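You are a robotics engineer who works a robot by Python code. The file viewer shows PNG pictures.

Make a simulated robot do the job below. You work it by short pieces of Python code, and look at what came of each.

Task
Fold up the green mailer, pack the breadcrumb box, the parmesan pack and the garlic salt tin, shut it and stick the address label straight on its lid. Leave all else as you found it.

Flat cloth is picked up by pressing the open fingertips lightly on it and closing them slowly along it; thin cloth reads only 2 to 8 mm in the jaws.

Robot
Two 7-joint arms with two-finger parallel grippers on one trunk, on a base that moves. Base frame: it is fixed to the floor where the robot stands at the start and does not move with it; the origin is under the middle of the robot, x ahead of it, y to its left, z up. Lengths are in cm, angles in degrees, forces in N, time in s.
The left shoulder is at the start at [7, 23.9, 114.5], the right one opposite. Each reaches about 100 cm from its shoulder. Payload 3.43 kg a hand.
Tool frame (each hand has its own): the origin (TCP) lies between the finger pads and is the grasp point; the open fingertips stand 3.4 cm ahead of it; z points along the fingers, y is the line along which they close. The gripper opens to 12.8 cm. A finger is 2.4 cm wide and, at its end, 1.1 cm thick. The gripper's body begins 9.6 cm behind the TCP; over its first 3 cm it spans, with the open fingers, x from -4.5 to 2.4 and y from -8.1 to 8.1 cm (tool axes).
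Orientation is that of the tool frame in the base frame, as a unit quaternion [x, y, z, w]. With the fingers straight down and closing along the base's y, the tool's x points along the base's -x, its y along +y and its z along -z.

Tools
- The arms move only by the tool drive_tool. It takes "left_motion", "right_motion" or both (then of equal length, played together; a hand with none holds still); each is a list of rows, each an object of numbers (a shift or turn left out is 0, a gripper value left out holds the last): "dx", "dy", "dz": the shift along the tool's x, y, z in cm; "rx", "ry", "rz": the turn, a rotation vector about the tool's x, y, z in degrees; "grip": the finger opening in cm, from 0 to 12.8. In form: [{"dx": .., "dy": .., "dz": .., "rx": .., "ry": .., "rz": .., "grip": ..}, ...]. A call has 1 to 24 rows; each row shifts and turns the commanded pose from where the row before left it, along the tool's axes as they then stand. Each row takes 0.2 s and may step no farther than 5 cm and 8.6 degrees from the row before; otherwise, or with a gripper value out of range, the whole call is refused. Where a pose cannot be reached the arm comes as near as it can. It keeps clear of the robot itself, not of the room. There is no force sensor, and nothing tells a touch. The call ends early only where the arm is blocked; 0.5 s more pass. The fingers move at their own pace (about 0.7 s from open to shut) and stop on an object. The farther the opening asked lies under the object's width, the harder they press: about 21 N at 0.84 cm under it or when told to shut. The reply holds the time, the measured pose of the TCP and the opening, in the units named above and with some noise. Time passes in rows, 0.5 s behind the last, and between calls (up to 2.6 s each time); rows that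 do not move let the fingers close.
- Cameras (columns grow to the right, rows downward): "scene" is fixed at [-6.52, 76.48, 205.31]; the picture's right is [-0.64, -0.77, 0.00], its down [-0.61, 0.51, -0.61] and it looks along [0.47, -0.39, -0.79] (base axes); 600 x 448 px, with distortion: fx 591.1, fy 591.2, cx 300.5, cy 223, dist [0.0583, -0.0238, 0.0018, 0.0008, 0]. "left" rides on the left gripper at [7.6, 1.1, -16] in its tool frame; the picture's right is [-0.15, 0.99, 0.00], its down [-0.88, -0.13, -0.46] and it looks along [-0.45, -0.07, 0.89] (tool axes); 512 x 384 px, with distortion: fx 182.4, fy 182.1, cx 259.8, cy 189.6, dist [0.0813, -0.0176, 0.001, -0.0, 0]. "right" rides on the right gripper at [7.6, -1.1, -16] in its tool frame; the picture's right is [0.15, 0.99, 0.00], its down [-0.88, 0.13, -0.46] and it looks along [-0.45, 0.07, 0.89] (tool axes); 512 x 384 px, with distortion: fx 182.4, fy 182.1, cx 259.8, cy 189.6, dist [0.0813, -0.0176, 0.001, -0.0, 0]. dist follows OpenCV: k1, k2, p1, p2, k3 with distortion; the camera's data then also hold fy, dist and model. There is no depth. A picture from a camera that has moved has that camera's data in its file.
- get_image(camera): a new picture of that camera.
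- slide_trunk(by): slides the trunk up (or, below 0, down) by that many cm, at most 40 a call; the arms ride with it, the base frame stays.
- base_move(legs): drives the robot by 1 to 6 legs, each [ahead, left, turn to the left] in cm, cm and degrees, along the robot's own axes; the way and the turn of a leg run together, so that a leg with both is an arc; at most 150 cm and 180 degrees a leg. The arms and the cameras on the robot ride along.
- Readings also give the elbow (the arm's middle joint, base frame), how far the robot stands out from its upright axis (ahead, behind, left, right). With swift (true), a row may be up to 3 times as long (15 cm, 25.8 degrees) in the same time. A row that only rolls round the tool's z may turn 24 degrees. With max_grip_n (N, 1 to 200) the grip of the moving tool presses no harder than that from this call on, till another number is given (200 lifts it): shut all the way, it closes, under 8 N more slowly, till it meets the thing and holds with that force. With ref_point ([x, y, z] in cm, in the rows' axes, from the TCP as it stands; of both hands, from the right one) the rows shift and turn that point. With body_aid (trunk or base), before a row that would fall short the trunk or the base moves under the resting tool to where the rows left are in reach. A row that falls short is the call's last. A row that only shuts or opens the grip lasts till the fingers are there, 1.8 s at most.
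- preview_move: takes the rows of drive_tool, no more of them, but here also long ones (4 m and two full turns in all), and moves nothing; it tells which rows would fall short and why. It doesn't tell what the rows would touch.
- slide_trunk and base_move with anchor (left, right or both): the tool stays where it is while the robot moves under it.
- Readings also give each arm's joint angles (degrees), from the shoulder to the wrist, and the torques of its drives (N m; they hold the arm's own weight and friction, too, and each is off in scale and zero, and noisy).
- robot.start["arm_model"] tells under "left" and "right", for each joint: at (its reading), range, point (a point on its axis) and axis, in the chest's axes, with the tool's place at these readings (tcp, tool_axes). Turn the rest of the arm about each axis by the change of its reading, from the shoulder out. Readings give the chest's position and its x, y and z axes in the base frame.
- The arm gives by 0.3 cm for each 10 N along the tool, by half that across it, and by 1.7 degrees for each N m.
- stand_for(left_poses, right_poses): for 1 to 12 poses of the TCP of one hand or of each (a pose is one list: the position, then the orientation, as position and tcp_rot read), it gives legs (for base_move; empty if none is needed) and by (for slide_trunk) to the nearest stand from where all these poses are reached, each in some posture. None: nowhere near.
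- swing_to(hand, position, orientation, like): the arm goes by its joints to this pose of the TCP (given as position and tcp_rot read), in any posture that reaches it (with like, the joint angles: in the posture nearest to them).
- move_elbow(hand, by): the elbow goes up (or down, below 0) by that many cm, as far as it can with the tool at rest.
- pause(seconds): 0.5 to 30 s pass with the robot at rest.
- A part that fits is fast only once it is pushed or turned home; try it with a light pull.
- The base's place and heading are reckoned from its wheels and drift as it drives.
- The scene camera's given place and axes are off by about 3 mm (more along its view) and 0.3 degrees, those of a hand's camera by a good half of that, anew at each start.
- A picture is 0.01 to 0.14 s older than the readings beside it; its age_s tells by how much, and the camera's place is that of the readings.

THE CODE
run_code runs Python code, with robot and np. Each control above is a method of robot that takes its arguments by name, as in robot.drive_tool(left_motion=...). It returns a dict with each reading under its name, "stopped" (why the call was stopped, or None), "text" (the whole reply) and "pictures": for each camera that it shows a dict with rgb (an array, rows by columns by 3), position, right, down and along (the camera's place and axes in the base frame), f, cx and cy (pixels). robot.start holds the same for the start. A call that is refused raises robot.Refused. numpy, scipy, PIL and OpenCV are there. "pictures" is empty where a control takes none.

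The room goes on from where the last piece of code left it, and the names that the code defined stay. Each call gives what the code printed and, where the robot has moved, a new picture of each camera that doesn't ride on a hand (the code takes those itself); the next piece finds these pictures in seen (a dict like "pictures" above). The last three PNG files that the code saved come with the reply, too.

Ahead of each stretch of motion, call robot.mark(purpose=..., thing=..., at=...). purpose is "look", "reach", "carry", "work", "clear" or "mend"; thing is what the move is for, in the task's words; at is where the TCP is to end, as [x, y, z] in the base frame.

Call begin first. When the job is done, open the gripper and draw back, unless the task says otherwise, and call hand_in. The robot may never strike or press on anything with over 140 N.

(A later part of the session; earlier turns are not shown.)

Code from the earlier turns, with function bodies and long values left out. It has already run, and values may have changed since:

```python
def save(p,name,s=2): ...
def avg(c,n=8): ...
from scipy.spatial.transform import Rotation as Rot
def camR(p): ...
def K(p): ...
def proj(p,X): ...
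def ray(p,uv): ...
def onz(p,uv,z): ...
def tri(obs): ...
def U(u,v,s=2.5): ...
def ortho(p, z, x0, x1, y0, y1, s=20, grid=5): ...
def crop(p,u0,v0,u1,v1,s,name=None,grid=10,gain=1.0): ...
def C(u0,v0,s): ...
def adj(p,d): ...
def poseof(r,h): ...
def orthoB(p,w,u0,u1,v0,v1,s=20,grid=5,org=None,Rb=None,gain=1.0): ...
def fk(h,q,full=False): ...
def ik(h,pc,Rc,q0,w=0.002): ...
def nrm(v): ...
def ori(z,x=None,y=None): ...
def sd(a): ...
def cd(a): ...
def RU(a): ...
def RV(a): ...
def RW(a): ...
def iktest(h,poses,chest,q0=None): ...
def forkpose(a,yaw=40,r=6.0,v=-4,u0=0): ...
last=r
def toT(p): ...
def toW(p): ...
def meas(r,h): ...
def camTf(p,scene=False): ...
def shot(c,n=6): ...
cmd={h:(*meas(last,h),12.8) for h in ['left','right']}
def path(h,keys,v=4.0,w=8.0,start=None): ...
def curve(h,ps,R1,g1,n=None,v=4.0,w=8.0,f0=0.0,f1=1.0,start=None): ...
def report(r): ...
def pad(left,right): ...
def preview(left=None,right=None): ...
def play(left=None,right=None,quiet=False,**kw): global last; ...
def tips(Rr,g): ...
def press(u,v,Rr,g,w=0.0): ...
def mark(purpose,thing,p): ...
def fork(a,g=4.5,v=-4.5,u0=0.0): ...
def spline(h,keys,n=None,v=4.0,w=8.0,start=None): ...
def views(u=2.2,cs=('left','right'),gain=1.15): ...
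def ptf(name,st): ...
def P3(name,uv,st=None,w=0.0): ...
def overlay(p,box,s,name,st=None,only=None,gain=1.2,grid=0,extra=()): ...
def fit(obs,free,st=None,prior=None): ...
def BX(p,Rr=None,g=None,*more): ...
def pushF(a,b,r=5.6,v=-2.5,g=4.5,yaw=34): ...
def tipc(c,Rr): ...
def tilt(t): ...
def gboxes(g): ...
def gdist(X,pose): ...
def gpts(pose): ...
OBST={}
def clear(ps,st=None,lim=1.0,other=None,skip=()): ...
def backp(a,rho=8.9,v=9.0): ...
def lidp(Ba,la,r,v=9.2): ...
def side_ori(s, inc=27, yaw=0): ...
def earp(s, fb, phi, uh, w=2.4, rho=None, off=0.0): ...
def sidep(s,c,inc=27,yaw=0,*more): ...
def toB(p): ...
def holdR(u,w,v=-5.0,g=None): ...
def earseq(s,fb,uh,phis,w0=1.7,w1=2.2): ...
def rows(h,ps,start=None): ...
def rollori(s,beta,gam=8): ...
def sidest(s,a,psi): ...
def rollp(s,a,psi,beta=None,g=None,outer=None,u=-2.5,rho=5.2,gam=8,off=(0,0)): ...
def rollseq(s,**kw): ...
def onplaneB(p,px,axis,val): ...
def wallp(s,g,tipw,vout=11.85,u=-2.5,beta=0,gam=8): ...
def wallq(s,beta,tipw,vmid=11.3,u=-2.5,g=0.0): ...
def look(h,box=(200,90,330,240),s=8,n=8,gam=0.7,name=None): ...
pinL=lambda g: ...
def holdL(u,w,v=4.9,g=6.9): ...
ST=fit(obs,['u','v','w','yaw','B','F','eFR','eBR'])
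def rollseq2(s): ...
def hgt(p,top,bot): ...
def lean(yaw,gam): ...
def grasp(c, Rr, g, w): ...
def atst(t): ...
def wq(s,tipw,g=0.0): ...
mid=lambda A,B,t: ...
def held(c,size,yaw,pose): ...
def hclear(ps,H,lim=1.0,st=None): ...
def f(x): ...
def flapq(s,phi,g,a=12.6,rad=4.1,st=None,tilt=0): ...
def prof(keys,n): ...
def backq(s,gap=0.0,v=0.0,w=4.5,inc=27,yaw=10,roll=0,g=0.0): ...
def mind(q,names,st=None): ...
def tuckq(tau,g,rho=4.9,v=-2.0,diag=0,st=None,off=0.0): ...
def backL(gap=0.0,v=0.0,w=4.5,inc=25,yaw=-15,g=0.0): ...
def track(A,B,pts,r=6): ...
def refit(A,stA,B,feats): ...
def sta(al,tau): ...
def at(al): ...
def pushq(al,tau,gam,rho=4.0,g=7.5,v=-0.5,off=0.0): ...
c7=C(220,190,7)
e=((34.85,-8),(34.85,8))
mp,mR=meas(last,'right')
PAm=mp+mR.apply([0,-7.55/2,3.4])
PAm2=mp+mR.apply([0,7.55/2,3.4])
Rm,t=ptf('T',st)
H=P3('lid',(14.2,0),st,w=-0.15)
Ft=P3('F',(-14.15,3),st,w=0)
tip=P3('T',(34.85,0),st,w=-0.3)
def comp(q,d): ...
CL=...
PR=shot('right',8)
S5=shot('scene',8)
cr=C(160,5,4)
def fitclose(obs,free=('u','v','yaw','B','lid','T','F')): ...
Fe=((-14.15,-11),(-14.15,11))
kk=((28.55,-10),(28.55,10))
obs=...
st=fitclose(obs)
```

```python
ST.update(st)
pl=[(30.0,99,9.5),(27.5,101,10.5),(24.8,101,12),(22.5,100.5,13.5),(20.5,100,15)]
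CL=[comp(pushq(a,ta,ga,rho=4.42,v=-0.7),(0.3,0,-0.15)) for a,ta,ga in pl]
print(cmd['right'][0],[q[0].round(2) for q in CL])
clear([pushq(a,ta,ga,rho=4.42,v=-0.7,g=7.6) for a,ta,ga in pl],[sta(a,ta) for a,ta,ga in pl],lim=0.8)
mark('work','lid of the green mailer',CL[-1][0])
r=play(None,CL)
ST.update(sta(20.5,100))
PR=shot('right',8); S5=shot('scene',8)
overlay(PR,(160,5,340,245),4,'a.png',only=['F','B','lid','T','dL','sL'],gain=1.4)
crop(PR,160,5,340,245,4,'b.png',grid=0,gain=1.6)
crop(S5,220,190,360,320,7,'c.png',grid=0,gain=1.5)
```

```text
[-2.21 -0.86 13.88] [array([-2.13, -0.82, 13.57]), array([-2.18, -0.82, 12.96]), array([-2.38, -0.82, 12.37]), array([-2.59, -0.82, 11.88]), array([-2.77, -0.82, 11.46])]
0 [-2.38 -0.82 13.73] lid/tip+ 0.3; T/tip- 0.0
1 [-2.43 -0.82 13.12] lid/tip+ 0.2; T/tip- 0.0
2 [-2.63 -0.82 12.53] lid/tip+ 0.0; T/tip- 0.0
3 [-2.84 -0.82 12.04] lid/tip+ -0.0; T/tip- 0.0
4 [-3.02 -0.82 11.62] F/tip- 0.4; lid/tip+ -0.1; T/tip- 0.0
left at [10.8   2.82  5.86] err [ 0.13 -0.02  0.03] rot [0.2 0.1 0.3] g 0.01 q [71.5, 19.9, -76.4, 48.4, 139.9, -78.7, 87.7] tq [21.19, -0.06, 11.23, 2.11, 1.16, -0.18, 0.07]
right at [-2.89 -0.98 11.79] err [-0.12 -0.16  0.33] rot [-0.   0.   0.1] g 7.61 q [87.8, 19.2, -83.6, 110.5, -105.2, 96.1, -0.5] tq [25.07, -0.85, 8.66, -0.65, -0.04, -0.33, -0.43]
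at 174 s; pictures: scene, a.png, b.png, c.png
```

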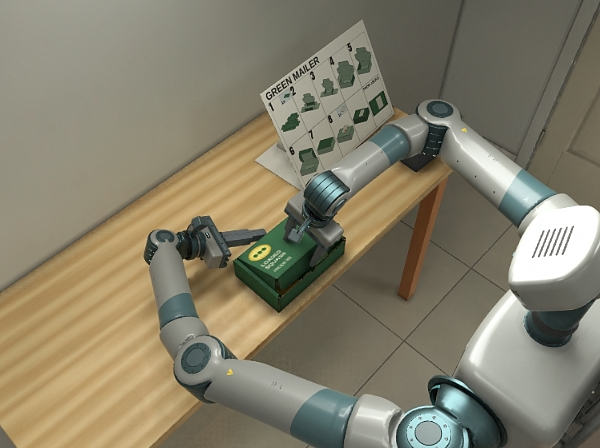

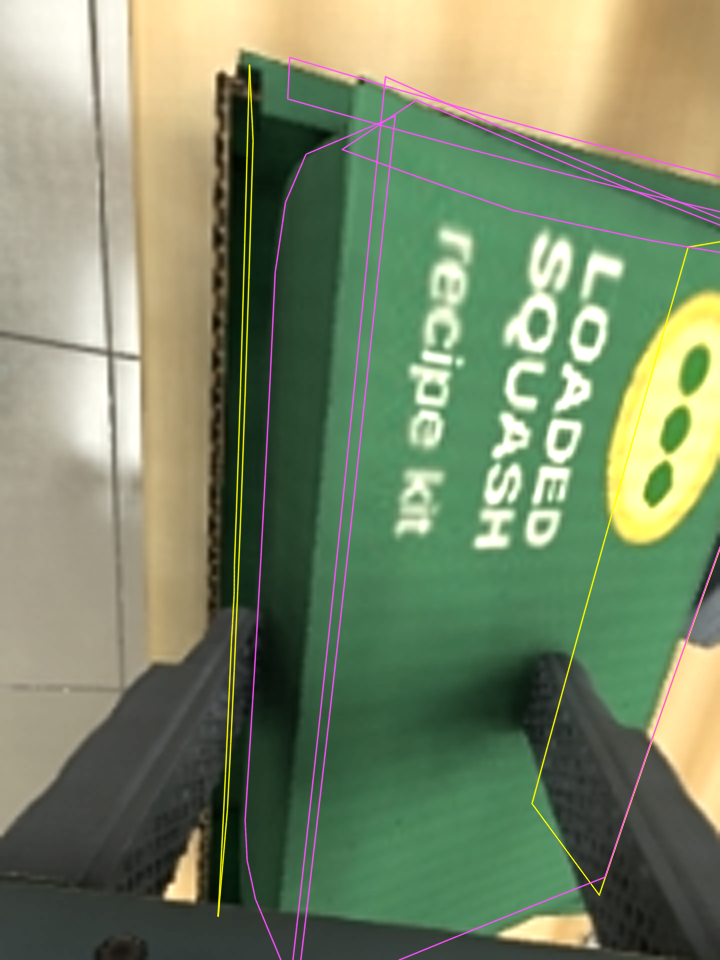

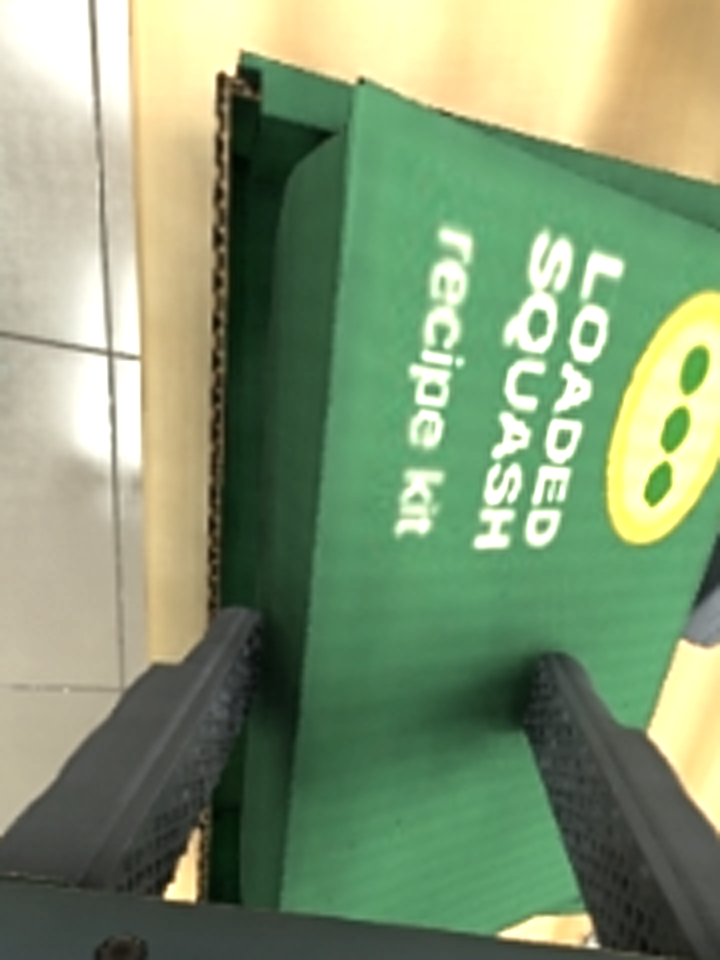

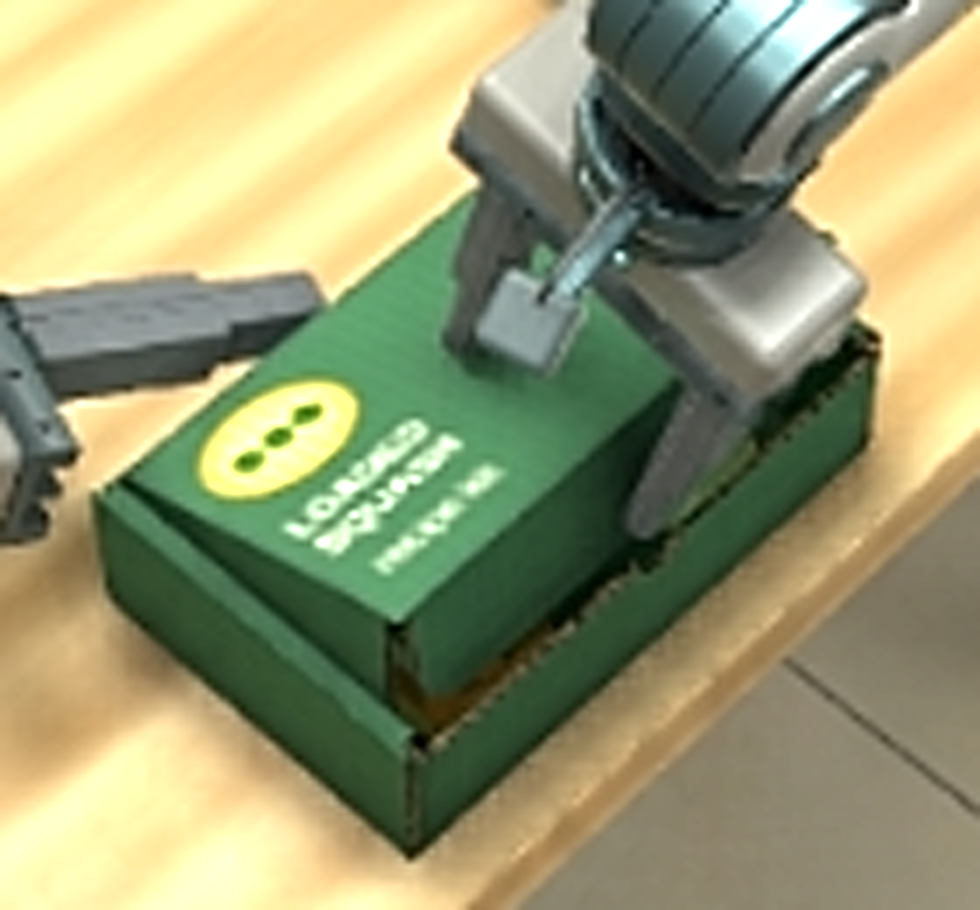

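```python
obs=[(PR,cr(*p),'T',e) for p in [(277,300),(262,560),(243,820)]]+[(PR,cr(361,80),'lid',(28.55,10.45))]+[(PR,cr(*p),'lid',kk) for p in [(330,380),(283,880)]]
obs+=[(PR,cr(*p),'F',Fe) for p in [(219,300),(215,550),(204,850)]]+[(PR,cr(223,76),'F',(-14.15,11.25)),(PR,cr(262,92),'sL',(-7.1,18.7))]
obs+=[(PR,cr(*p),'lid',((14.2,-10),(14.2,10))) for p in [(700,590),(655,720)]]
obs+=[(S5,c7(*p),'T',e) for p in [(500,658),(600,572)]]+[(S5,c7(400,622),'T',(28.55,10)),(S5,c7(412,858),'floor',(-7.4,11.55)),(S5,c7(107,595),'floor',(7.4,11.55)),(S5,c7(413,755),'F',(-14.15,11.25)),(S5,c7(877,350),'F',(-14.15,-11.25)),(S5,c7(120,482),'lid',(14.2,10.45))]
st=fitclose(obs)
overlay(PR,(160,5,340,245),4,'a.png',st=st,only=['F','B','lid','T','dL','sL'],gain=1.4)
overlay(S5,(220,190,360,320),7,'c.png',st=st,only=['F','B','lid','T','oL','sL'],gain=1.4)
```

```text
{'u': 0.77, 'v': -0.34, 'yaw': -0.04, 'B': 89.92, 'lid': 69.65, 'T': 104.39, 'F': 84.31} res [ 0.2 -0.1 -0.8 -0.5  2.  -0.9 -0.7 -0.5 -0.2 -0.4  0.4 -1.   0.9 -1.5  1.6  1.6  0.7  0.3  0.3 -0.3 -0.1  0.4  0.7  1.2  1.6  1.4  0.3  0.8  0.1 -0.2]
alpha 20.434135051898537
A [-5.69 -0.99  7.52] in tuck [ 4.16 -0.65 -0.13]
B [ 1.66 -0.97  9.49] in lid [-7.25 -0.63 -0.53]
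H [ 8.18 -0.35  6.65] F [-7.15 -0.34  6.58] tip [-6.08 -0.34  5.41] 15.33024654824759 14.313704531836377
at 174 s; pictures: a.png, c.png
```

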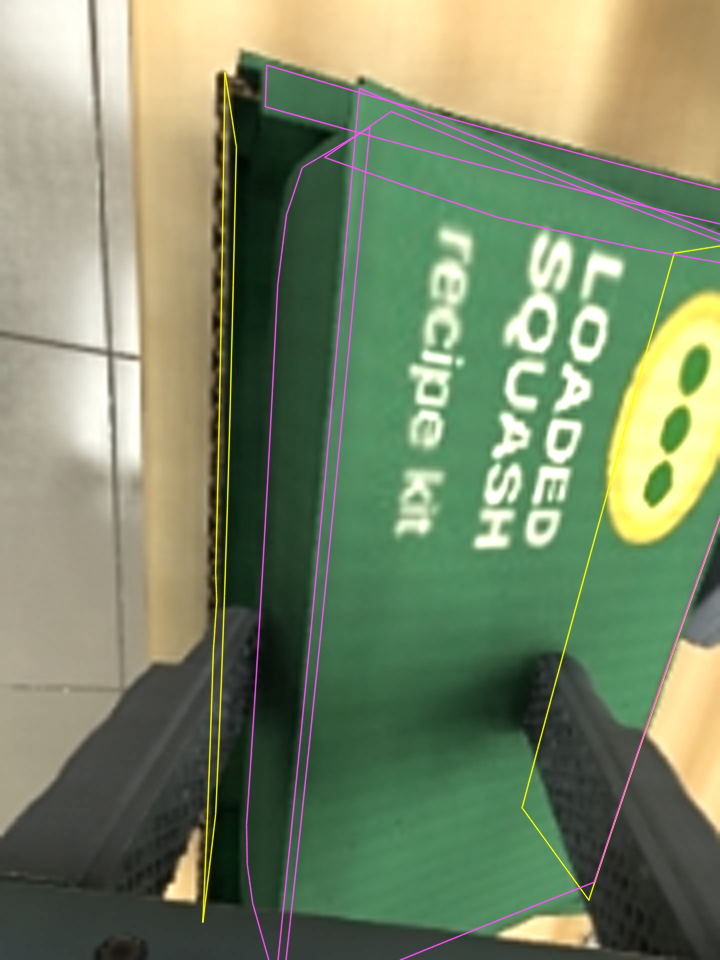

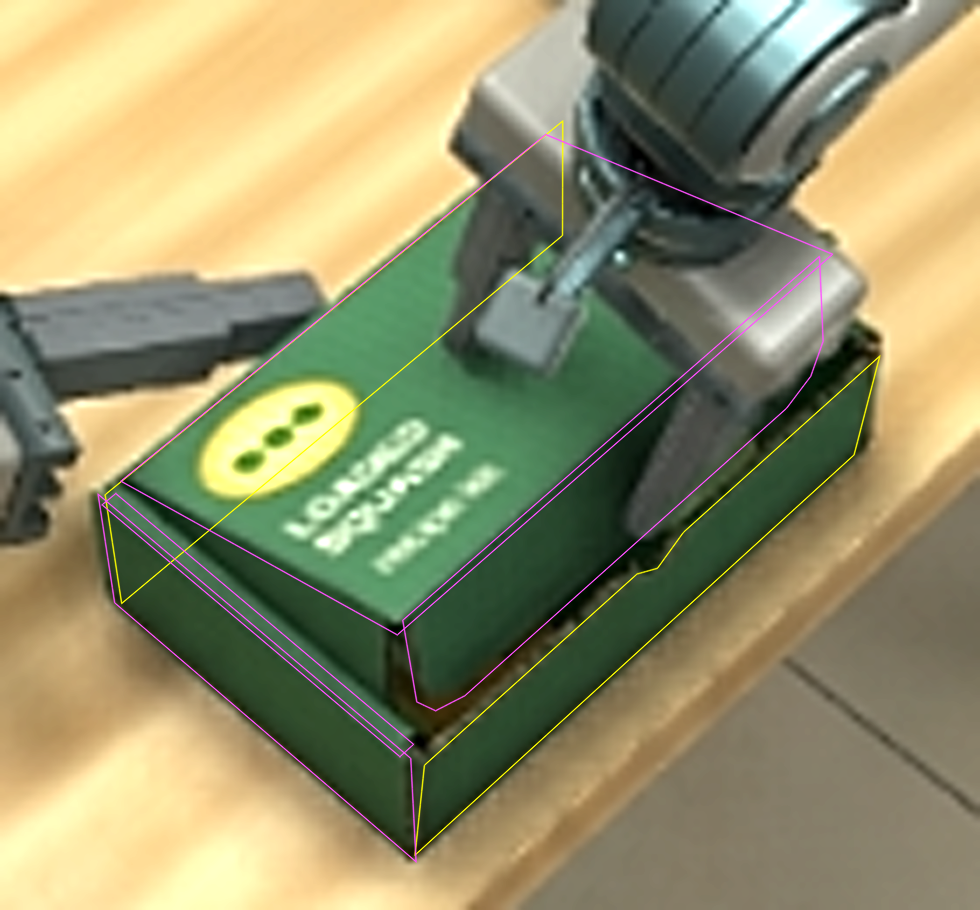

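```python
ST.update(st)
p0,R0_,g0=cmd['right']; Bc=p0+R0_.apply([0,7.6/2,3.4]); Hh=np.array([8.18,Bc[1],6.8]); Bm=meas(last,'right')[0]+meas(last,'right')[1].apply([0,7.6/2,3.4]); Bm[1]=Bc[1]; dB=Bc-Bm; print(Bc,Bm)
def bq_(al,gam,g,dz=0.0):
    Bp=Hh+RV(al-20.4).apply(Bm-Hh)+dB+[0,0,dz]
    Rr=RW(ST['yaw'])*ori([sd(gam),0,-cd(gam)],x=[0,1,0]); return (Bp-Rr.apply([0,g/2,3.4]),Rr,g)
pl=[(19.5,12.5,8.0),(18,10,8.5),(15.5,7.5,9.0),(12.5,5,9),(9,3,9),(5.5,1,9),(2.5,-0.5,9),(0.3,-1.5,9),(-1.2,-2.5,9)]
CL=[bq_(*x) for x in pl]
for q in CL: print((q[0]+q[1].apply([0,q[2]/2,3.4])).round(2),(q[0]+q[1].apply([0,-q[2]/2,3.4])).round(2))
t=preview(None,CL)
```

```text
[ 1.78 -0.82  9.16] [ 1.66 -0.82  9.49]
[ 1.74 -0.82  9.06] [-6.07 -0.82  7.33]
[ 1.67 -0.82  8.89] [-6.7  -0.82  7.41]
[ 1.58 -0.82  8.59] [-7.35 -0.81  7.42]
[ 1.47 -0.82  8.24] [-7.49 -0.81  7.45]
[ 1.38 -0.82  7.82] [-7.61 -0.81  7.35]
[ 1.31 -0.82  7.39] [-7.69 -0.81  7.24]
[ 1.27 -0.82  7.03] [-7.73 -0.81  7.1 ]
[ 1.26 -0.82  6.76] [-7.74 -0.81  6.99]
[ 1.25 -0.82  6.57] [-7.74 -0.81  6.96]
9 rows; every row is in reach
at 174 s; pictures: scene
```

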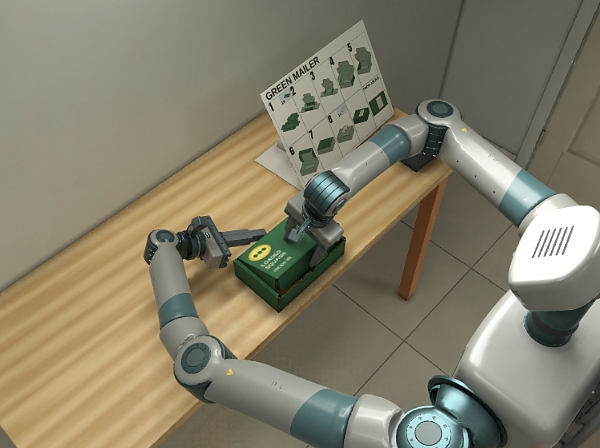

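```python
CL+=[bq_(-1.2,-3,9,-0.2)]
mark('work','lid of the green mailer',CL[-1][0])
r=play(None,CL)
ST.update(sta(0,88))
PR=shot('right',8); S5=shot('scene',8); PL=shot('left',8)
crop(PR,140,0,380,245,4,'a.png',grid=0,gain=1.5)
crop(PL,200,0,512,240,3,'b.png',grid=0,gain=1.4)
crop(S5,220,190,360,320,7,'c.png',grid=0,gain=1.5)
```

```text
left at [10.82  2.86  5.86] err [0.15 0.02 0.03] rot [0.2 0.1 0.3] g 0.01 q [71.5, 19.9, -76.4, 48.4, 139.9, -78.7, 87.7] tq [21.5, -0.28, 11.06, 2.47, 1.02, -0.02, 0.15]
right at [-3.25 -0.85 10.31] err [-0.19 -0.03  0.31] rot [ 0.3 -0.6  0.2] g 8.95 q [85.4, 17.6, -81.1, 98.0, -91.1, 98.1, -10.1] tq [25.37, 1.4, 7.63, -0.23, 0.21, 0.26, -0.39]
at 176 s; pictures: scene, a.png, b.png, c.png
```

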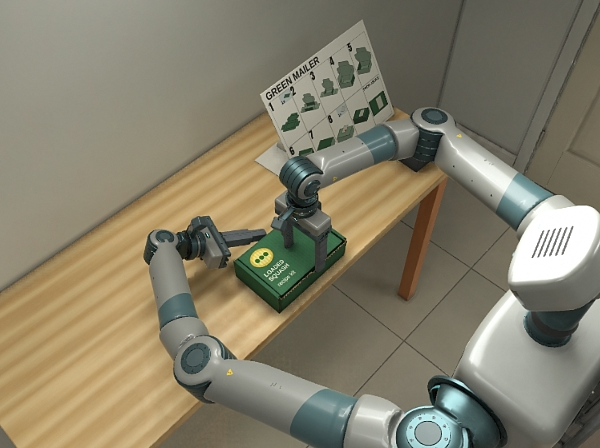

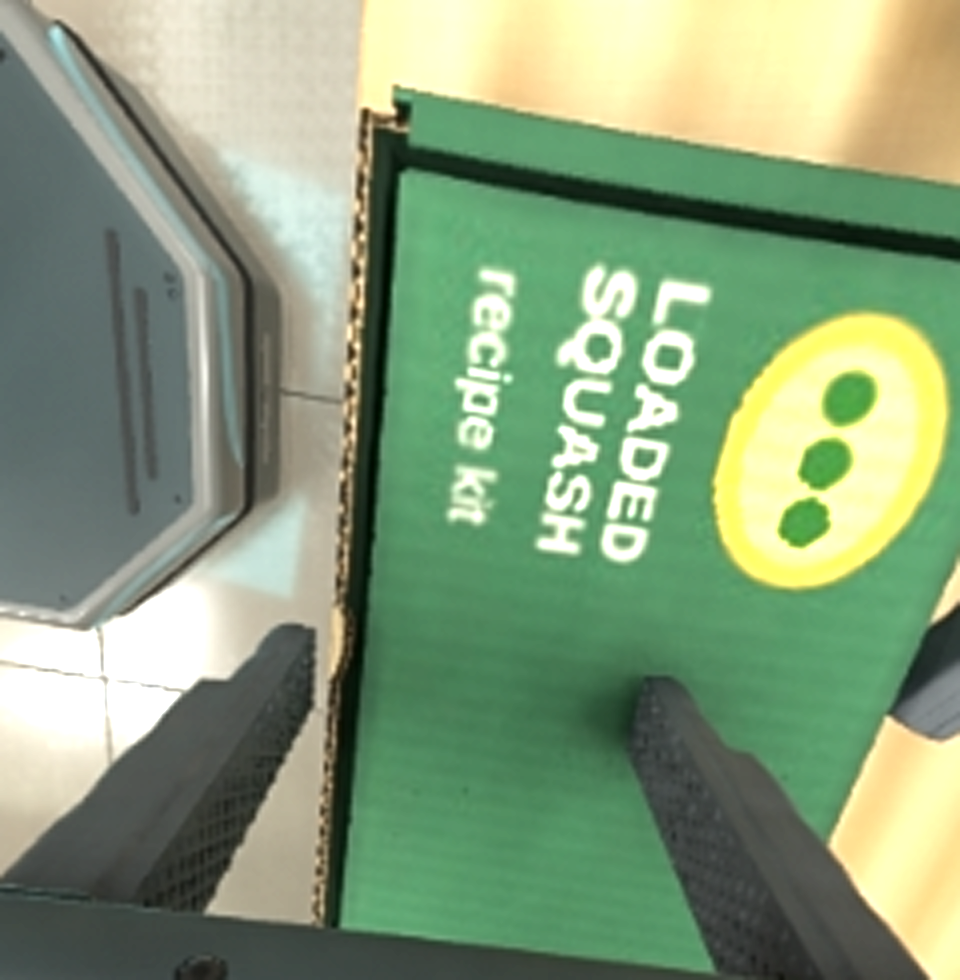

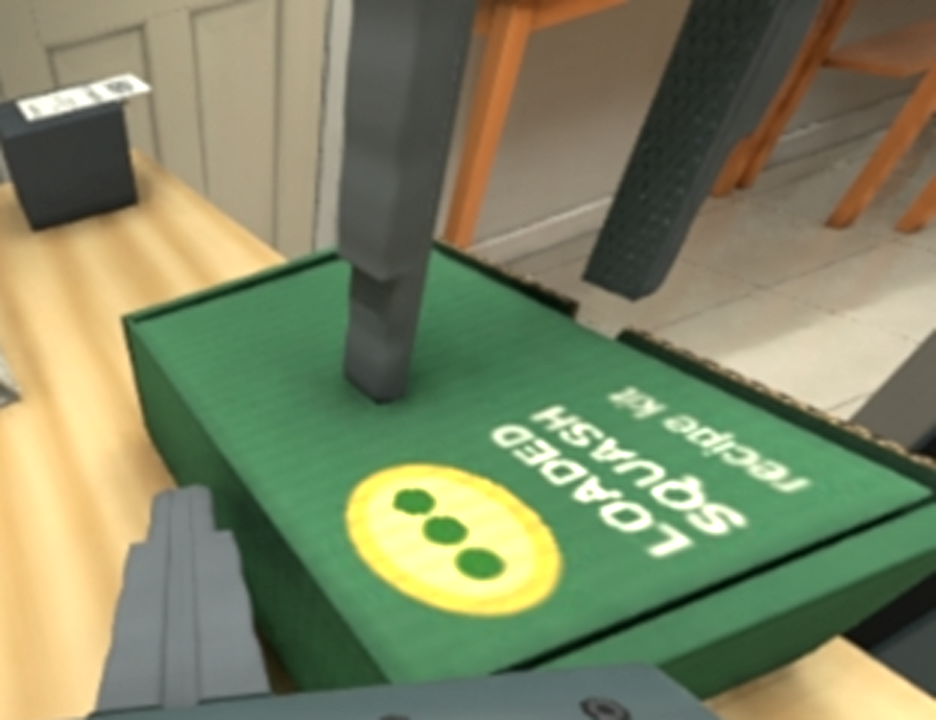

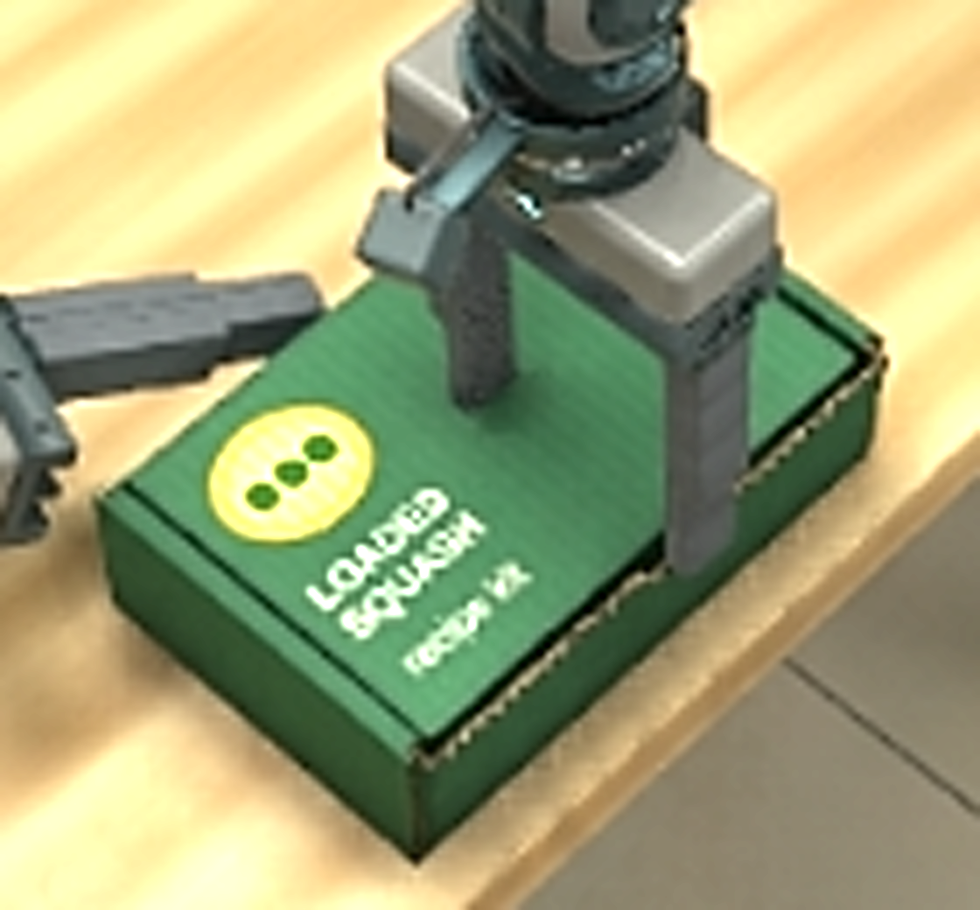

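```python
chest=toT(last['chest position']); print(chest)
LABN=np.array([-6.83,-52.77,7.34]); LYAW=-2.1   # middle of the label's near edge
def labq(N,yaw,tilt,psi,g,dep=1.8,xs=1,lat=0.0):
    Rl=RW(yaw)*RV(tilt); Rr=Rl*ori([cd(psi),sd(psi),0],x=[-sd(psi)*xs,cd(psi)*xs,0])
    return (np.array(N)+Rl.apply([dep,lat,0])-Rr.apply([0,0,3.4]),Rr,g)
NB=np.array([-4.6,-3.6,8.8])
starts={'now':last['right_joint angles'],'low':[28.9, 25.0, -33.2, 124.5, -163.3, 34.6, -72.0],'low2':[10,10,0,110,-90,40,-120],'flip':[20,20,-10,110,0,-40,90]}
for psi in (0,20,40):
    for n,q0 in starts.items():
        print('psi',psi,n)
        q=iktest('right',[labq(LABN,LYAW,0,psi,0)[:2],labq((LABN+NB)/2+[0,0,5],0,5,psi,0)[:2],labq(NB,0,10,psi,0)[:2]],chest,q0)
```

```text
[-60.15   0.63  32.41]
psi 0 now
right [ -8.43 -52.71   7.34] err 1.80 [ 157.  147. -147.  122. -119.   26. -107.] elbow [-64. -48.  -1.]
right [ -7.31 -28.19  13.21] err 12.06 [ 168.  147. -147.  144. -116.   60.  -93.] elbow [-58. -48.  -2.]
right [-6.18 -3.6   9.08] err 31.16 [ 168.  147. -147.  144.  -93.   67. -102.] elbow [-58. -48.  -2.]
psi 0 low
right [ -8.43 -52.71   7.34] err 0.00 [ -26.   38.   25.  122. -155.   14.  -70.] elbow [-65. -51.   2.]
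right [ -7.31 -28.19  13.21] err 1.71 [  -5.    1.   11.  144. -164.   52.  -98.] elbow [-54. -25. -10.]
right [-6.18 -3.6   9.08] err 5.55 [ -14.  -23.   -9.  133. -164.   37. -126.] elbow [-60.  -6.  -6.]
psi 0 low2
right [ -8.43 -52.71   7.34] err 0.00 [ -11.   16.   40.  122. -117.   39. -123.] elbow [-59. -38.  -8.]
right [ -7.31 -28.19  13.21] err 1.71 [  -1.  -12.   21.  144. -153.   58. -118.] elbow [-51. -15. -10.]
right [-6.18 -3.6   9.08] err 5.55 [ -14.  -23.   -9.  133. -164.   37. -126.] elbow [-60.  -6.  -6.]
psi 0 flip
right [ -8.43 -52.71   7.34] err 0.00 [-26.  38.  25. 122.  28. -15. 106.] elbow [-65. -51.   1.]
right [ -7.31 -28.19  13.21] err 1.71 [ -6.  12.   4. 144.   5. -49.  99.] elbow [-55. -33. -10.]
right [-6.18 -3.6   9.08] err 0.00 [ -9. -22. -25. 134. -34. -51.  91.] elbow [-57.  -6.  -7.]
psi 20 now
right [ -8.27 -53.88   7.34] err 0.00 [  68.   94. -114.  108. -103.  -44.  -92.] elbow [-54. -66.  31.]
right [ -7.1  -29.35  13.19] err 0.00 [  81.   79. -120.  141.  -45.  -50. -154.] elbow [-43. -65.  29.]
right [-5.97 -4.76  9.04] err 0.00 [  71.   34. -112.  139.  -25.  -89. -169.] elbow [-19. -45.  19.]
psi 20 low
right [ -8.27 -53.88   7.34] err 0.00 [ -40.   62.   22.  108. -162.  -17.  -47.] elbow [-63. -62.  16.]
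right [ -7.1  -29.35  13.19] err 0.00 [ -11.   49.   -1.  141. -164.   33.  -54.] elbow [-55. -56.   4.]
right [-5.97 -4.76  9.04] err 0.58 [  -6.  -23.   -5.  139. -164.   61. -121.] elbow [-54.  -6.  -7.]
psi 20 low2
right [ -8.27 -53.88   7.34] err 0.00 [ -11.   27.   42.  108.  -82.   51. -146.] elbow [-58. -45.  -5.]
right [ -7.1  -29.35  13.19] err 0.00 [   1.    4.   28.  141. -127.   69. -114.] elbow [-50. -28. -10.]
right [-5.97 -4.76  9.04] err 0.58 [  -6.  -23.   -5.  139. -164.   61. -121.] elbow [-54.  -6.  -7.]
psi 20 flip
right [ -8.27 -53.88   7.34] err 0.00 [ -2.  19.  50. 108.  90. -65.  35.] elbow [-53. -40.  -7.]
right [ -7.1  -29.35  13.19] err 0.00 [  5.  -3.  33. 141.  54. -77.  60.] elbow [-47. -23. -10.]
right [-5.97 -4.76  9.04] err 0.00 [ -6. -23.  -7. 139.  12. -61.  61.] elbow [-54.  -6.  -7.]
psi 40 now
right [ -7.71 -54.92   7.34] err 0.00 [  62.   90. -105.   90. -139.  -54.  -56.] elbow [-51. -66.  30.]
right [ -6.52 -30.37  13.14] err 0.01 [  68.   85. -100.  127.  -92.  -21. -106.] elbow [-47. -66.  29.]
right [-5.39 -5.79  8.94] err 0.00 [  79.   46. -118.  134.  -37.  -55. -156.] elbow [-23. -52.  25.]
psi 40 low
right [ -7.71 -54.92   7.34] err 0.00 [  10.   90.  -52.   90. -139.  -54.  -56.] elbow [-51. -66.  30.]
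right [ -6.52 -30.37  13.14] err 0.01 [  17.   83.  -46.  127.  -94.  -14. -105.] elbow [-49. -66.  26.]
right [-5.39 -5.79  8.94] err 0.00 [  10.   26.  -27.  134. -155.   44.  -75.] elbow [-44. -41.  -6.]
psi 40 low2
right [ -7.71 -54.92   7.34] err 0.00 [  -2.   34.   41.   90.  -68.   74. -159.] elbow [-52. -49.  -2.]
right [ -6.52 -30.37  13.14] err 0.00 [   2.   19.   27.  127.  -98.   68. -123.] elbow [-49. -39.  -7.]
right [-5.39 -5.79  8.94] err 0.00 [   2.   -8.    1.  134. -138.   70. -118.] elbow [-49. -17. -10.]
psi 40 flip
right [ -7.71 -54.92   7.34] err 0.00 [ 10.  25.  53.  90.  97. -91.  26.] elbow [-45. -44.  -4.]
right [ -6.52 -30.37  13.14] err 0.00 [ 11.   5.  38. 127.  77. -88.  53.] elbow [-43. -29.  -9.]
right [-5.39 -5.79  8.94] err 0.00 [  3. -21.  11. 134.  43. -80.  50.] elbow [-48.  -9.  -8.]
at 176 s; pictures: none, as the robot has not moved
```

```python
t=np.linspace(0,1,9); G=np.array(np.meshgrid(t,t,t)).reshape(3,-1).T
OBST['printer']=RW(-2.5).apply(G*[10.7,-11.2,7.4])+[-3.1,-47.15,-0.3]
ST.update(u=0.7,v=-0.35,yaw=0,B=90,lid=91,T=90,F=84)
p0,R0_,g0=cmd['right']
def fkT(h,q):
    o=fk(h,np.array(q,float)); return (o[0]+chest,Rot.from_matrix(o[1]))
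for psi in (30,40):
  for up in ([0,0,5],[-1,-3,8]):
    qa,e=ik('right',p0+up-chest,R0_.as_matrix(),np.array(last['right_joint angles']))
    gq=labq(LABN,LYAW,0,psi,3.0,dep=1.7); preL=(gq[0]-gq[1].apply([0,0,6]),gq[1],3.0)
    qb,e=ik('right',preL[0]-chest,preL[1].as_matrix(),np.array([62,90,-105,90,-139,-54,-56.])); print(psi,up,qa.round(0),qb.round(0),e)
    P=[(*fkT('right',qa+(qb-qa)*s),6.0) for s in np.linspace(0,1,13)]
    print([p[0].round(0).tolist() for p in P]); clear(P,lim=3,other=cmd['left'])
```

```text
30 [0, 0, 5] [ 89.  17. -79.  95. -87. 101. -11.] [  61.   98. -110.  100. -127.  -53.  -70.] 0.0007414700849927462
[[-3.0, -1.0, 15.0], [1.0, -3.0, 11.0], [5.0, -6.0, 8.0], [8.0, -10.0, 6.0], [10.0, -15.0, 3.0], [12.0, -21.0, 2.0], [12.0, -27.0, 1.0], [11.0, -33.0, 0.0], [8.0, -39.0, 0.0], [4.0, -45.0, 1.0], [-1.0, -50.0, 3.0], [-7.0, -54.0, 5.0], [-13.0, -57.0, 7.0]]
1 [ 0.83 -3.01 11.41] lid/tip+ 1.1
2 [ 4.57 -6.18  8.27] B/tip+ -0.5; lid/tip- -0.6; hand/tip+ 3.8
3 [  7.81 -10.35   5.6 ] floor/tip- 1.3; B/tip+ 2.2; lid/fing- -0.8; eBR/fing- -0.4; oR/fing- -0.3; sR/fing- -0.9; iR/fing- -0.8; dR/fing- -0.8; table 1.6
4 [ 10.25 -15.39   3.44] floor/tip- 0.1; B/tip- 0.5; eBR/tip- 0.4; oR/tip- 0.1; iR/tip- 0.8; dR/tip- 2.5; card/fing+ 3.1; table -0.9
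5 [ 11.62 -21.11   1.8 ] card/tip+ -0.3; table -2.8
6 [ 11.76 -27.22   0.74] card/tip+ -0.2; table -4.1
7 [ 10.56 -33.42   0.28] card/tip+ 0.3; printer/wrist 0.9; table -4.7
8 [  8.03 -39.44   0.44] card/tip+ 2.7; printer/body -2.4; table -4.5
9 [  4.22 -45.     1.23] printer/body -2.1; table -3.6
10 [ -0.73 -49.91   2.65] printer/fing+ -0.8; table -2.4
11 [ -6.68 -54.02   4.69] printer/tip+ 0.2; table 0.4
30 [-1, -3, 8] [ 91.  20. -77.  99. -84. 103. -10.] [  61.   98. -110.  100. -127.  -53.  -70.] 0.0007414700849927462
[[-4.0, -4.0, 18.0], [-0.0, -5.0, 14.0], [3.0, -8.0, 11.0], [7.0, -12.0, 8.0], [9.0, -17.0, 6.0], [11.0, -22.0, 4.0], [11.0, -28.0, 3.0], [10.0, -34.0, 2.0], [8.0, -40.0, 2.0], [4.0, -45.0, 2.0], [-1.0, -50.0, 3.0], [-7.0, -54.0, 5.0], [-13.0, -57.0, 7.0]]
2 [ 3.48 -8.19 11.05] B/tip+ 1.0; lid/tip- 0.5; sR/tip+ 2.5; iR/tip+ 2.7; dR/tip+ 2.2
3 [  6.83 -11.95   8.23] B/tip+ 2.0; lid/tip- -0.6; eBR/tip- -0.6; oR/tip- -0.6; sR/tip- -0.6; iR/tip- -0.6; dR/tip- -0.7
4 [  9.42 -16.65   5.87] floor/tip- 2.8; B/tip- 1.8; eBR/tip- 1.6; oR/tip- 1.3; iR/tip- 1.9; dR/tip- 2.5; card/tip+ 3.2; table 1.5
5 [ 10.97 -22.1    4.01] card/tip+ 0.2; table -0.6
6 [ 11.28 -28.01   2.69] card/tip+ 0.0; table -2.1
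7 [ 10.24 -34.05   1.94] card/tip+ 0.5; printer/wrist 1.3; table -3.0
8 [  7.83 -39.93   1.79] card/tip+ 3.1; printer/body -2.5; table -3.1
9 [  4.12 -45.37   2.25] printer/body -1.5; table -2.5
10 [ -0.77 -50.15   3.33] printer/tip- -0.5; table -1.8
11 [ -6.69 -54.13   5.03] printer/tip+ 0.5; table 0.8
40 [0, 0, 5] [ 89.  17. -79.  95. -87. 101. -11.] [  60.   94. -107.   88. -141.  -62.  -55.] 0.00017405045840258347
[[-3.0, -1.0, 15.0], [2.0, -3.0, 12.0], [7.0, -6.0, 9.0], [11.0, -10.0, 6.0], [14.0, -16.0, 4.0], [16.0, -23.0, 3.0], [17.0, -29.0, 2.0], [15.0, -36.0, 2.0], [12.0, -42.0, 2.0], [8.0, -48.0, 3.0], [2.0, -52.0, 4.0], [-5.0, -56.0, 5.0], [-13.0, -59.0, 7.0]]
1 [ 1.81 -2.72 11.53] B/tip+ 2.4; lid/tip- 1.3; hand/tip+ 3.9
2 [ 6.64 -5.95  8.61] B/tip+ 1.5; lid/tip- -0.6; hand/tip+ 3.4
3 [ 10.94 -10.48   6.24] floor/tip- 1.8; B/tip- -0.7; lid/fing- -0.6; eBR/fing- -0.2; oR/fing- 0.0; sR/fing- -0.6; iR/fing- -0.5; dR/fing- -0.6; table 2.1
4 [ 14.25 -16.11   4.42] B/fing- 3.0; eBR/fing- 3.0; oR/fing- 2.7; card/fing+ 0.5; table -0.1
5 [ 16.2  -22.5    3.16] card/tip- -0.4; table -1.6
6 [ 16.59 -29.23   2.43] card/fing+ -0.4; table -2.4
7 [ 15.32 -35.87   2.21] card/tip+ 0.2; printer/wrist -0.7; table -2.7
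8 [ 12.42 -42.06   2.44] card/tip+ -0.3; printer/wrist -3.1; table -2.4
9 [  8.   -47.55   3.08] printer/body -2.6; table -2.0
10 [  2.24 -52.16   4.09] printer/fing- -0.7; table -1.7
11 [ -4.68 -55.84   5.49] printer/tip- -0.3; table 1.2
40 [-1, -3, 8] [ 91.  20. -77.  99. -84. 103. -10.] [  60.   94. -107.   88. -141.  -62.  -55.] 0.00017405045840258347
[[-4.0, -4.0, 18.0], [1.0, -5.0, 14.0], [6.0, -8.0, 11.0], [10.0, -12.0, 9.0], [13.0, -17.0, 7.0], [16.0, -24.0, 5.0], [16.0, -30.0, 4.0], [15.0, -37.0, 4.0], [12.0, -43.0, 4.0], [8.0, -48.0, 4.0], [2.0, -52.0, 5.0], [-5.0, -56.0, 6.0], [-13.0, -59.0, 7.0]]
2 [ 5.58 -7.96 11.42] B/tip+ 1.6; lid/tip- 0.7; dR/tip+ 2.8
3 [ 10.   -12.1    8.91] B/tip- -0.2; lid/tip- -0.7; eBR/tip- -0.4; oR/tip- -0.2; sR/tip- -0.7; iR/tip- -0.7; dR/tip- -0.7
4 [ 13.47 -17.43   6.92] card/tip+ 0.4; table 2.5
5 [ 15.6  -23.59   5.43] card/fing+ -0.3; table 0.8
6 [ 16.16 -30.14   4.45] card/fing+ -0.3; table -0.4
7 [ 15.03 -36.63   3.94] card/tip- -0.4; printer/wrist -0.3; table -0.9
8 [ 12.25 -42.68   3.87] card/tip+ 0.5; printer/body -2.6; table -0.9
9 [  7.92 -48.01   4.17] printer/body -2.6; table -1.0
10 [  2.21 -52.45   4.83] printer/fing- -0.8; table -1.0
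11 [ -4.68 -55.97   5.86] printer/tip- -0.3; table 1.5
at 176 s; pictures: none, as the robot has not moved
```

```python
PSI=40
gq=labq(LABN,LYAW,0,PSI,3.0,dep=1.7); preL=(gq[0]-gq[1].apply([0,0,6]),gq[1],3.0)
up=(p0+[0,0,4.0],R0_,9.0)
def tl(psi,th): return ori([cd(psi)*cd(th),sd(psi)*cd(th),-sd(th)],x=[-sd(psi),cd(psi),0])
keys=[(np.array([-5.0,-12,16.5]),tl(25,60),7.0),(np.array([-8,-28,15.5]),tl(42,26),5.0),(np.array([-12,-45,11]),tl(41,7),3.5),preL]
W1=spline('right',keys,start=up,v=4.5)
print(len(W1)); clear(W1,lim=2.0,other=cmd['left'])
q=np.array(last['right_joint angles'])
for pq in [up]+W1:
    q,e=ik('right',pq[0]-chest,pq[1].as_matrix(),q); print(pq[0].round(0),q.round(0),round(e,2))
W2=spline('right',[gq,(gq[0]+[-1,0,3],gq[1],0),labq((LABN+NB)/2+[0,0,4],0,6,PSI,0),labq(NB,0,12,PSI,0)],start=preL,v=4.5)
preview(None,[up]+W1); preview(None,[up]+W1+W2)
```

```text
18
[-3. -1. 14.] [ 88.  17. -80.  95. -88. 101. -11.] 0.0
[-3. -2. 15.] [ 89.  20. -79. 102. -92.  99. -13.] 0.0
[-4. -4. 15.] [ 89.  24. -79. 109. -96.  97. -15.] 0.0
[-4. -6. 16.] [  89.   29.  -78.  116. -100.   94.  -18.] 0.0
[-4. -9. 16.] [  88.   34.  -78.  122. -105.   92.  -21.] 0.0
[ -5. -11.  16.] [  87.   40.  -77.  128. -110.   88.  -26.] 0.0
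[ -5. -13.  16.] [  84.   47.  -76.  134. -115.   82.  -30.] 0.0
[ -6. -16.  16.] [  81.   55.  -75.  138. -120.   73.  -36.] 0.0
[ -6. -20.  16.] [  77.   65.  -75.  140. -123.   61.  -42.] 0.0
[ -7. -23.  16.] [  72.   74.  -75.  140. -126.   46.  -49.] 0.0
[ -8. -26.  16.] [  69.   82.  -78.  138. -125.   29.  -58.] 0.0
[ -8. -30.  15.] [  66.   89.  -81.  134. -119.   14.  -71.] 0.0
[-10. -34.  14.] [  84.   94. -104.  131.  -69.    5. -125.] 0.03
[-11. -38.  13.] [ 130.  105. -146.  126.  -46.   16. -155.] 0.0
[-12. -42.  12.] [ 133.  112. -147.  119.  -32.   25. -172.] 0.04
[-12. -46.  11.] [ 139.  119. -147.  113.  -35.   35. -172.] 0.46
[-12. -50.  10.] [ 149.  126. -147.  105.  -40.   47. -170.] 0.0
[-12. -54.   8.] [ 153.  130. -146.   97.  -41.   55. -172.] 0.0
[-13. -59.   7.] [ 161.  133. -143.   88.  -45.   64. -172.] 0.0
19 rows; every row is in reach
36 rows; right hand would fall short: row 11, 18, 19, 20, 21, 22, 23, 24 (row 11: joint 3, 7 at its end (1 is at the shoulder); short by 2.1 cm and 2.0 degrees; another posture of the arm reaches the last pose; with body_aid the robot looks for a place from which the rows are in reach)
at 176 s; pictures: scene
```

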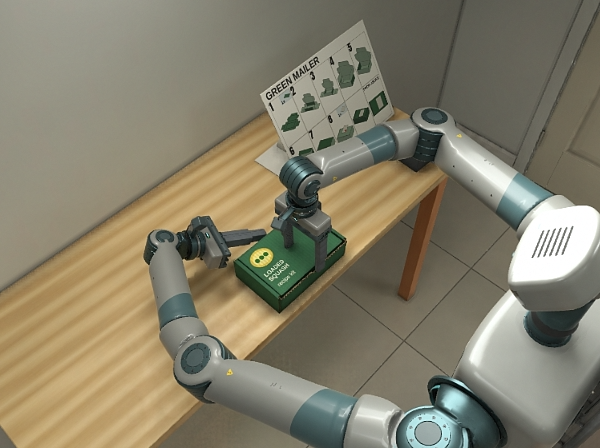

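```python
W1a=spline('right',[(np.array([-5.5,-11,16.5]),tl(25,62),7.0),(np.array([-10,-27,17]),tl(45,35),3.0)],start=up,v=4.5)
q=np.array(last['right_joint angles'])
for pq in [up]+W1a:
    q,e=ik('right',pq[0]-chest,pq[1].as_matrix(),q)
print(q.round(0),e,(fk('right',q,True)[2][3]+chest).round(0)); qa=q
for seed in ([62,90,-105,90,-139,-54,-56.],[50,85,-85,90,-139,-54,-56.],[70,85,-90,90,-120,-54,-70.]):
    qb,e=ik('right',preL[0]-chest,preL[1].as_matrix(),np.array(seed)); print(qb.round(0),e,(fk('right',qb,True)[2][3]+chest).round(0))
    P=[(*fkT('right',qa+(qb-qa)*s),3.0) for s in np.linspace(0,1,11)]
    print([p[0].round(0).tolist() for p in P]); clear(P,lim=3,other=cmd['left'])
preview(None,[up]+W1a)
preview(None,[up]+W1a+P[1:]+W2)
```

```text
[  73.   84.  -76.  138. -105.   35.  -75.] 0.001202269566688097 [-46. -66.  31.]
[  60.   94. -107.   88. -141.  -62.  -55.] 0.00017405045840258347 [-54. -66.  31.]
[[-10.0, -27.0, 17.0], [-7.0, -30.0, 17.0], [-4.0, -33.0, 16.0], [-2.0, -36.0, 15.0], [-1.0, -40.0, 14.0], [-1.0, -44.0, 13.0], [-2.0, -47.0, 12.0], [-3.0, -51.0, 11.0], [-6.0, -54.0, 10.0], [-9.0, -56.0, 8.0], [-13.0, -59.0, 7.0]]
5 [ -0.91 -43.7   13.22] printer/fing- 3.6
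6 [ -1.66 -47.27  12.03] printer/tip- 2.0
7 [ -3.26 -50.59  10.81] printer/tip- 0.9
8 [ -5.64 -53.59   9.58] printer/tip- -0.2
9 [ -8.76 -56.26   8.4 ] printer/tip- 1.9
[  44.   94.  -92.   88. -139.  -62.  -56.] 0.00017788489727973845 [-53. -66.  32.]
[[-10.0, -27.0, 17.0], [-7.0, -30.0, 17.0], [-4.0, -33.0, 16.0], [-2.0, -36.0, 15.0], [-1.0, -40.0, 14.0], [-1.0, -44.0, 13.0], [-2.0, -47.0, 11.0], [-3.0, -51.0, 10.0], [-6.0, -54.0, 9.0], [-9.0, -56.0, 8.0], [-13.0, -59.0, 7.0]]
5 [ -1.11 -43.62  12.69] printer/fing- 3.1
6 [ -1.88 -47.21  11.49] printer/fing- 1.4
7 [ -3.46 -50.54  10.3 ] printer/tip- 0.3
8 [ -5.82 -53.56   9.17] printer/tip- -0.5
9 [ -8.87 -56.24   8.17] printer/tip- 2.0
[  56.   94. -103.   88. -140.  -62.  -56.] 0.0006461184450920709 [-54. -66.  32.]
[[-10.0, -27.0, 17.0], [-7.0, -30.0, 17.0], [-4.0, -33.0, 16.0], [-2.0, -36.0, 15.0], [-1.0, -40.0, 14.0], [-1.0, -44.0, 13.0], [-2.0, -47.0, 12.0], [-3.0, -51.0, 11.0], [-6.0, -54.0, 9.0], [-9.0, -56.0, 8.0], [-13.0, -59.0, 7.0]]
5 [ -0.97 -43.66  13.05] printer/fing- 3.4
6 [ -1.72 -47.24  11.87] printer/fing- 1.8
7 [ -3.31 -50.56  10.65] printer/tip- 0.7
8 [ -5.69 -53.57   9.45] printer/tip- -0.3
9 [ -8.79 -56.25   8.33] printer/tip- 1.9
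11 rows; every row is in reach
38 rows; every row is in reach
at 176 s; pictures: scene
```

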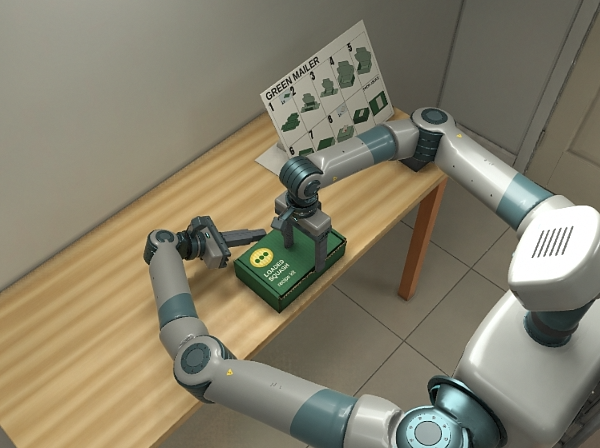

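```python
mark('clear','lid of the green mailer',up[0])
r=play(None,[(p0+[0,0,0.8],R0_,9.0),(p0+[0,0,2.4],R0_,9.0),up])
PR=shot('right',8); S5=shot('scene',8); PL=shot('left',8)
crop(PR,140,0,380,245,4,'a.png',grid=0,gain=1.5)
crop(PL,200,0,512,240,3,'b.png',grid=0,gain=1.4)
crop(S5,220,190,360,320,7,'c.png',grid=0,gain=1.5)
```

```text
left at [10.82  2.82  5.86] err [ 0.16 -0.01  0.03] rot [0.2 0.1 0.3] g 0.01 q [71.4, 19.8, -76.4, 48.2, 139.9, -78.7, 87.5] tq [21.7, 0.13, 11.31, 2.81, 1.06, -0.06, 0.17]
right at [-3.29 -0.86 14.31] err [-0.23 -0.04  0.31] rot [ 0.2 -0.3  0.1] g 8.95 q [89.5, 17.4, -81.0, 97.3, -86.8, 99.1, -9.8] tq [28.42, -0.6, 9.65, -1.02, 0.27, -0.19, -0.53]
at 177 s; pictures: scene, a.png, b.png, c.png
```

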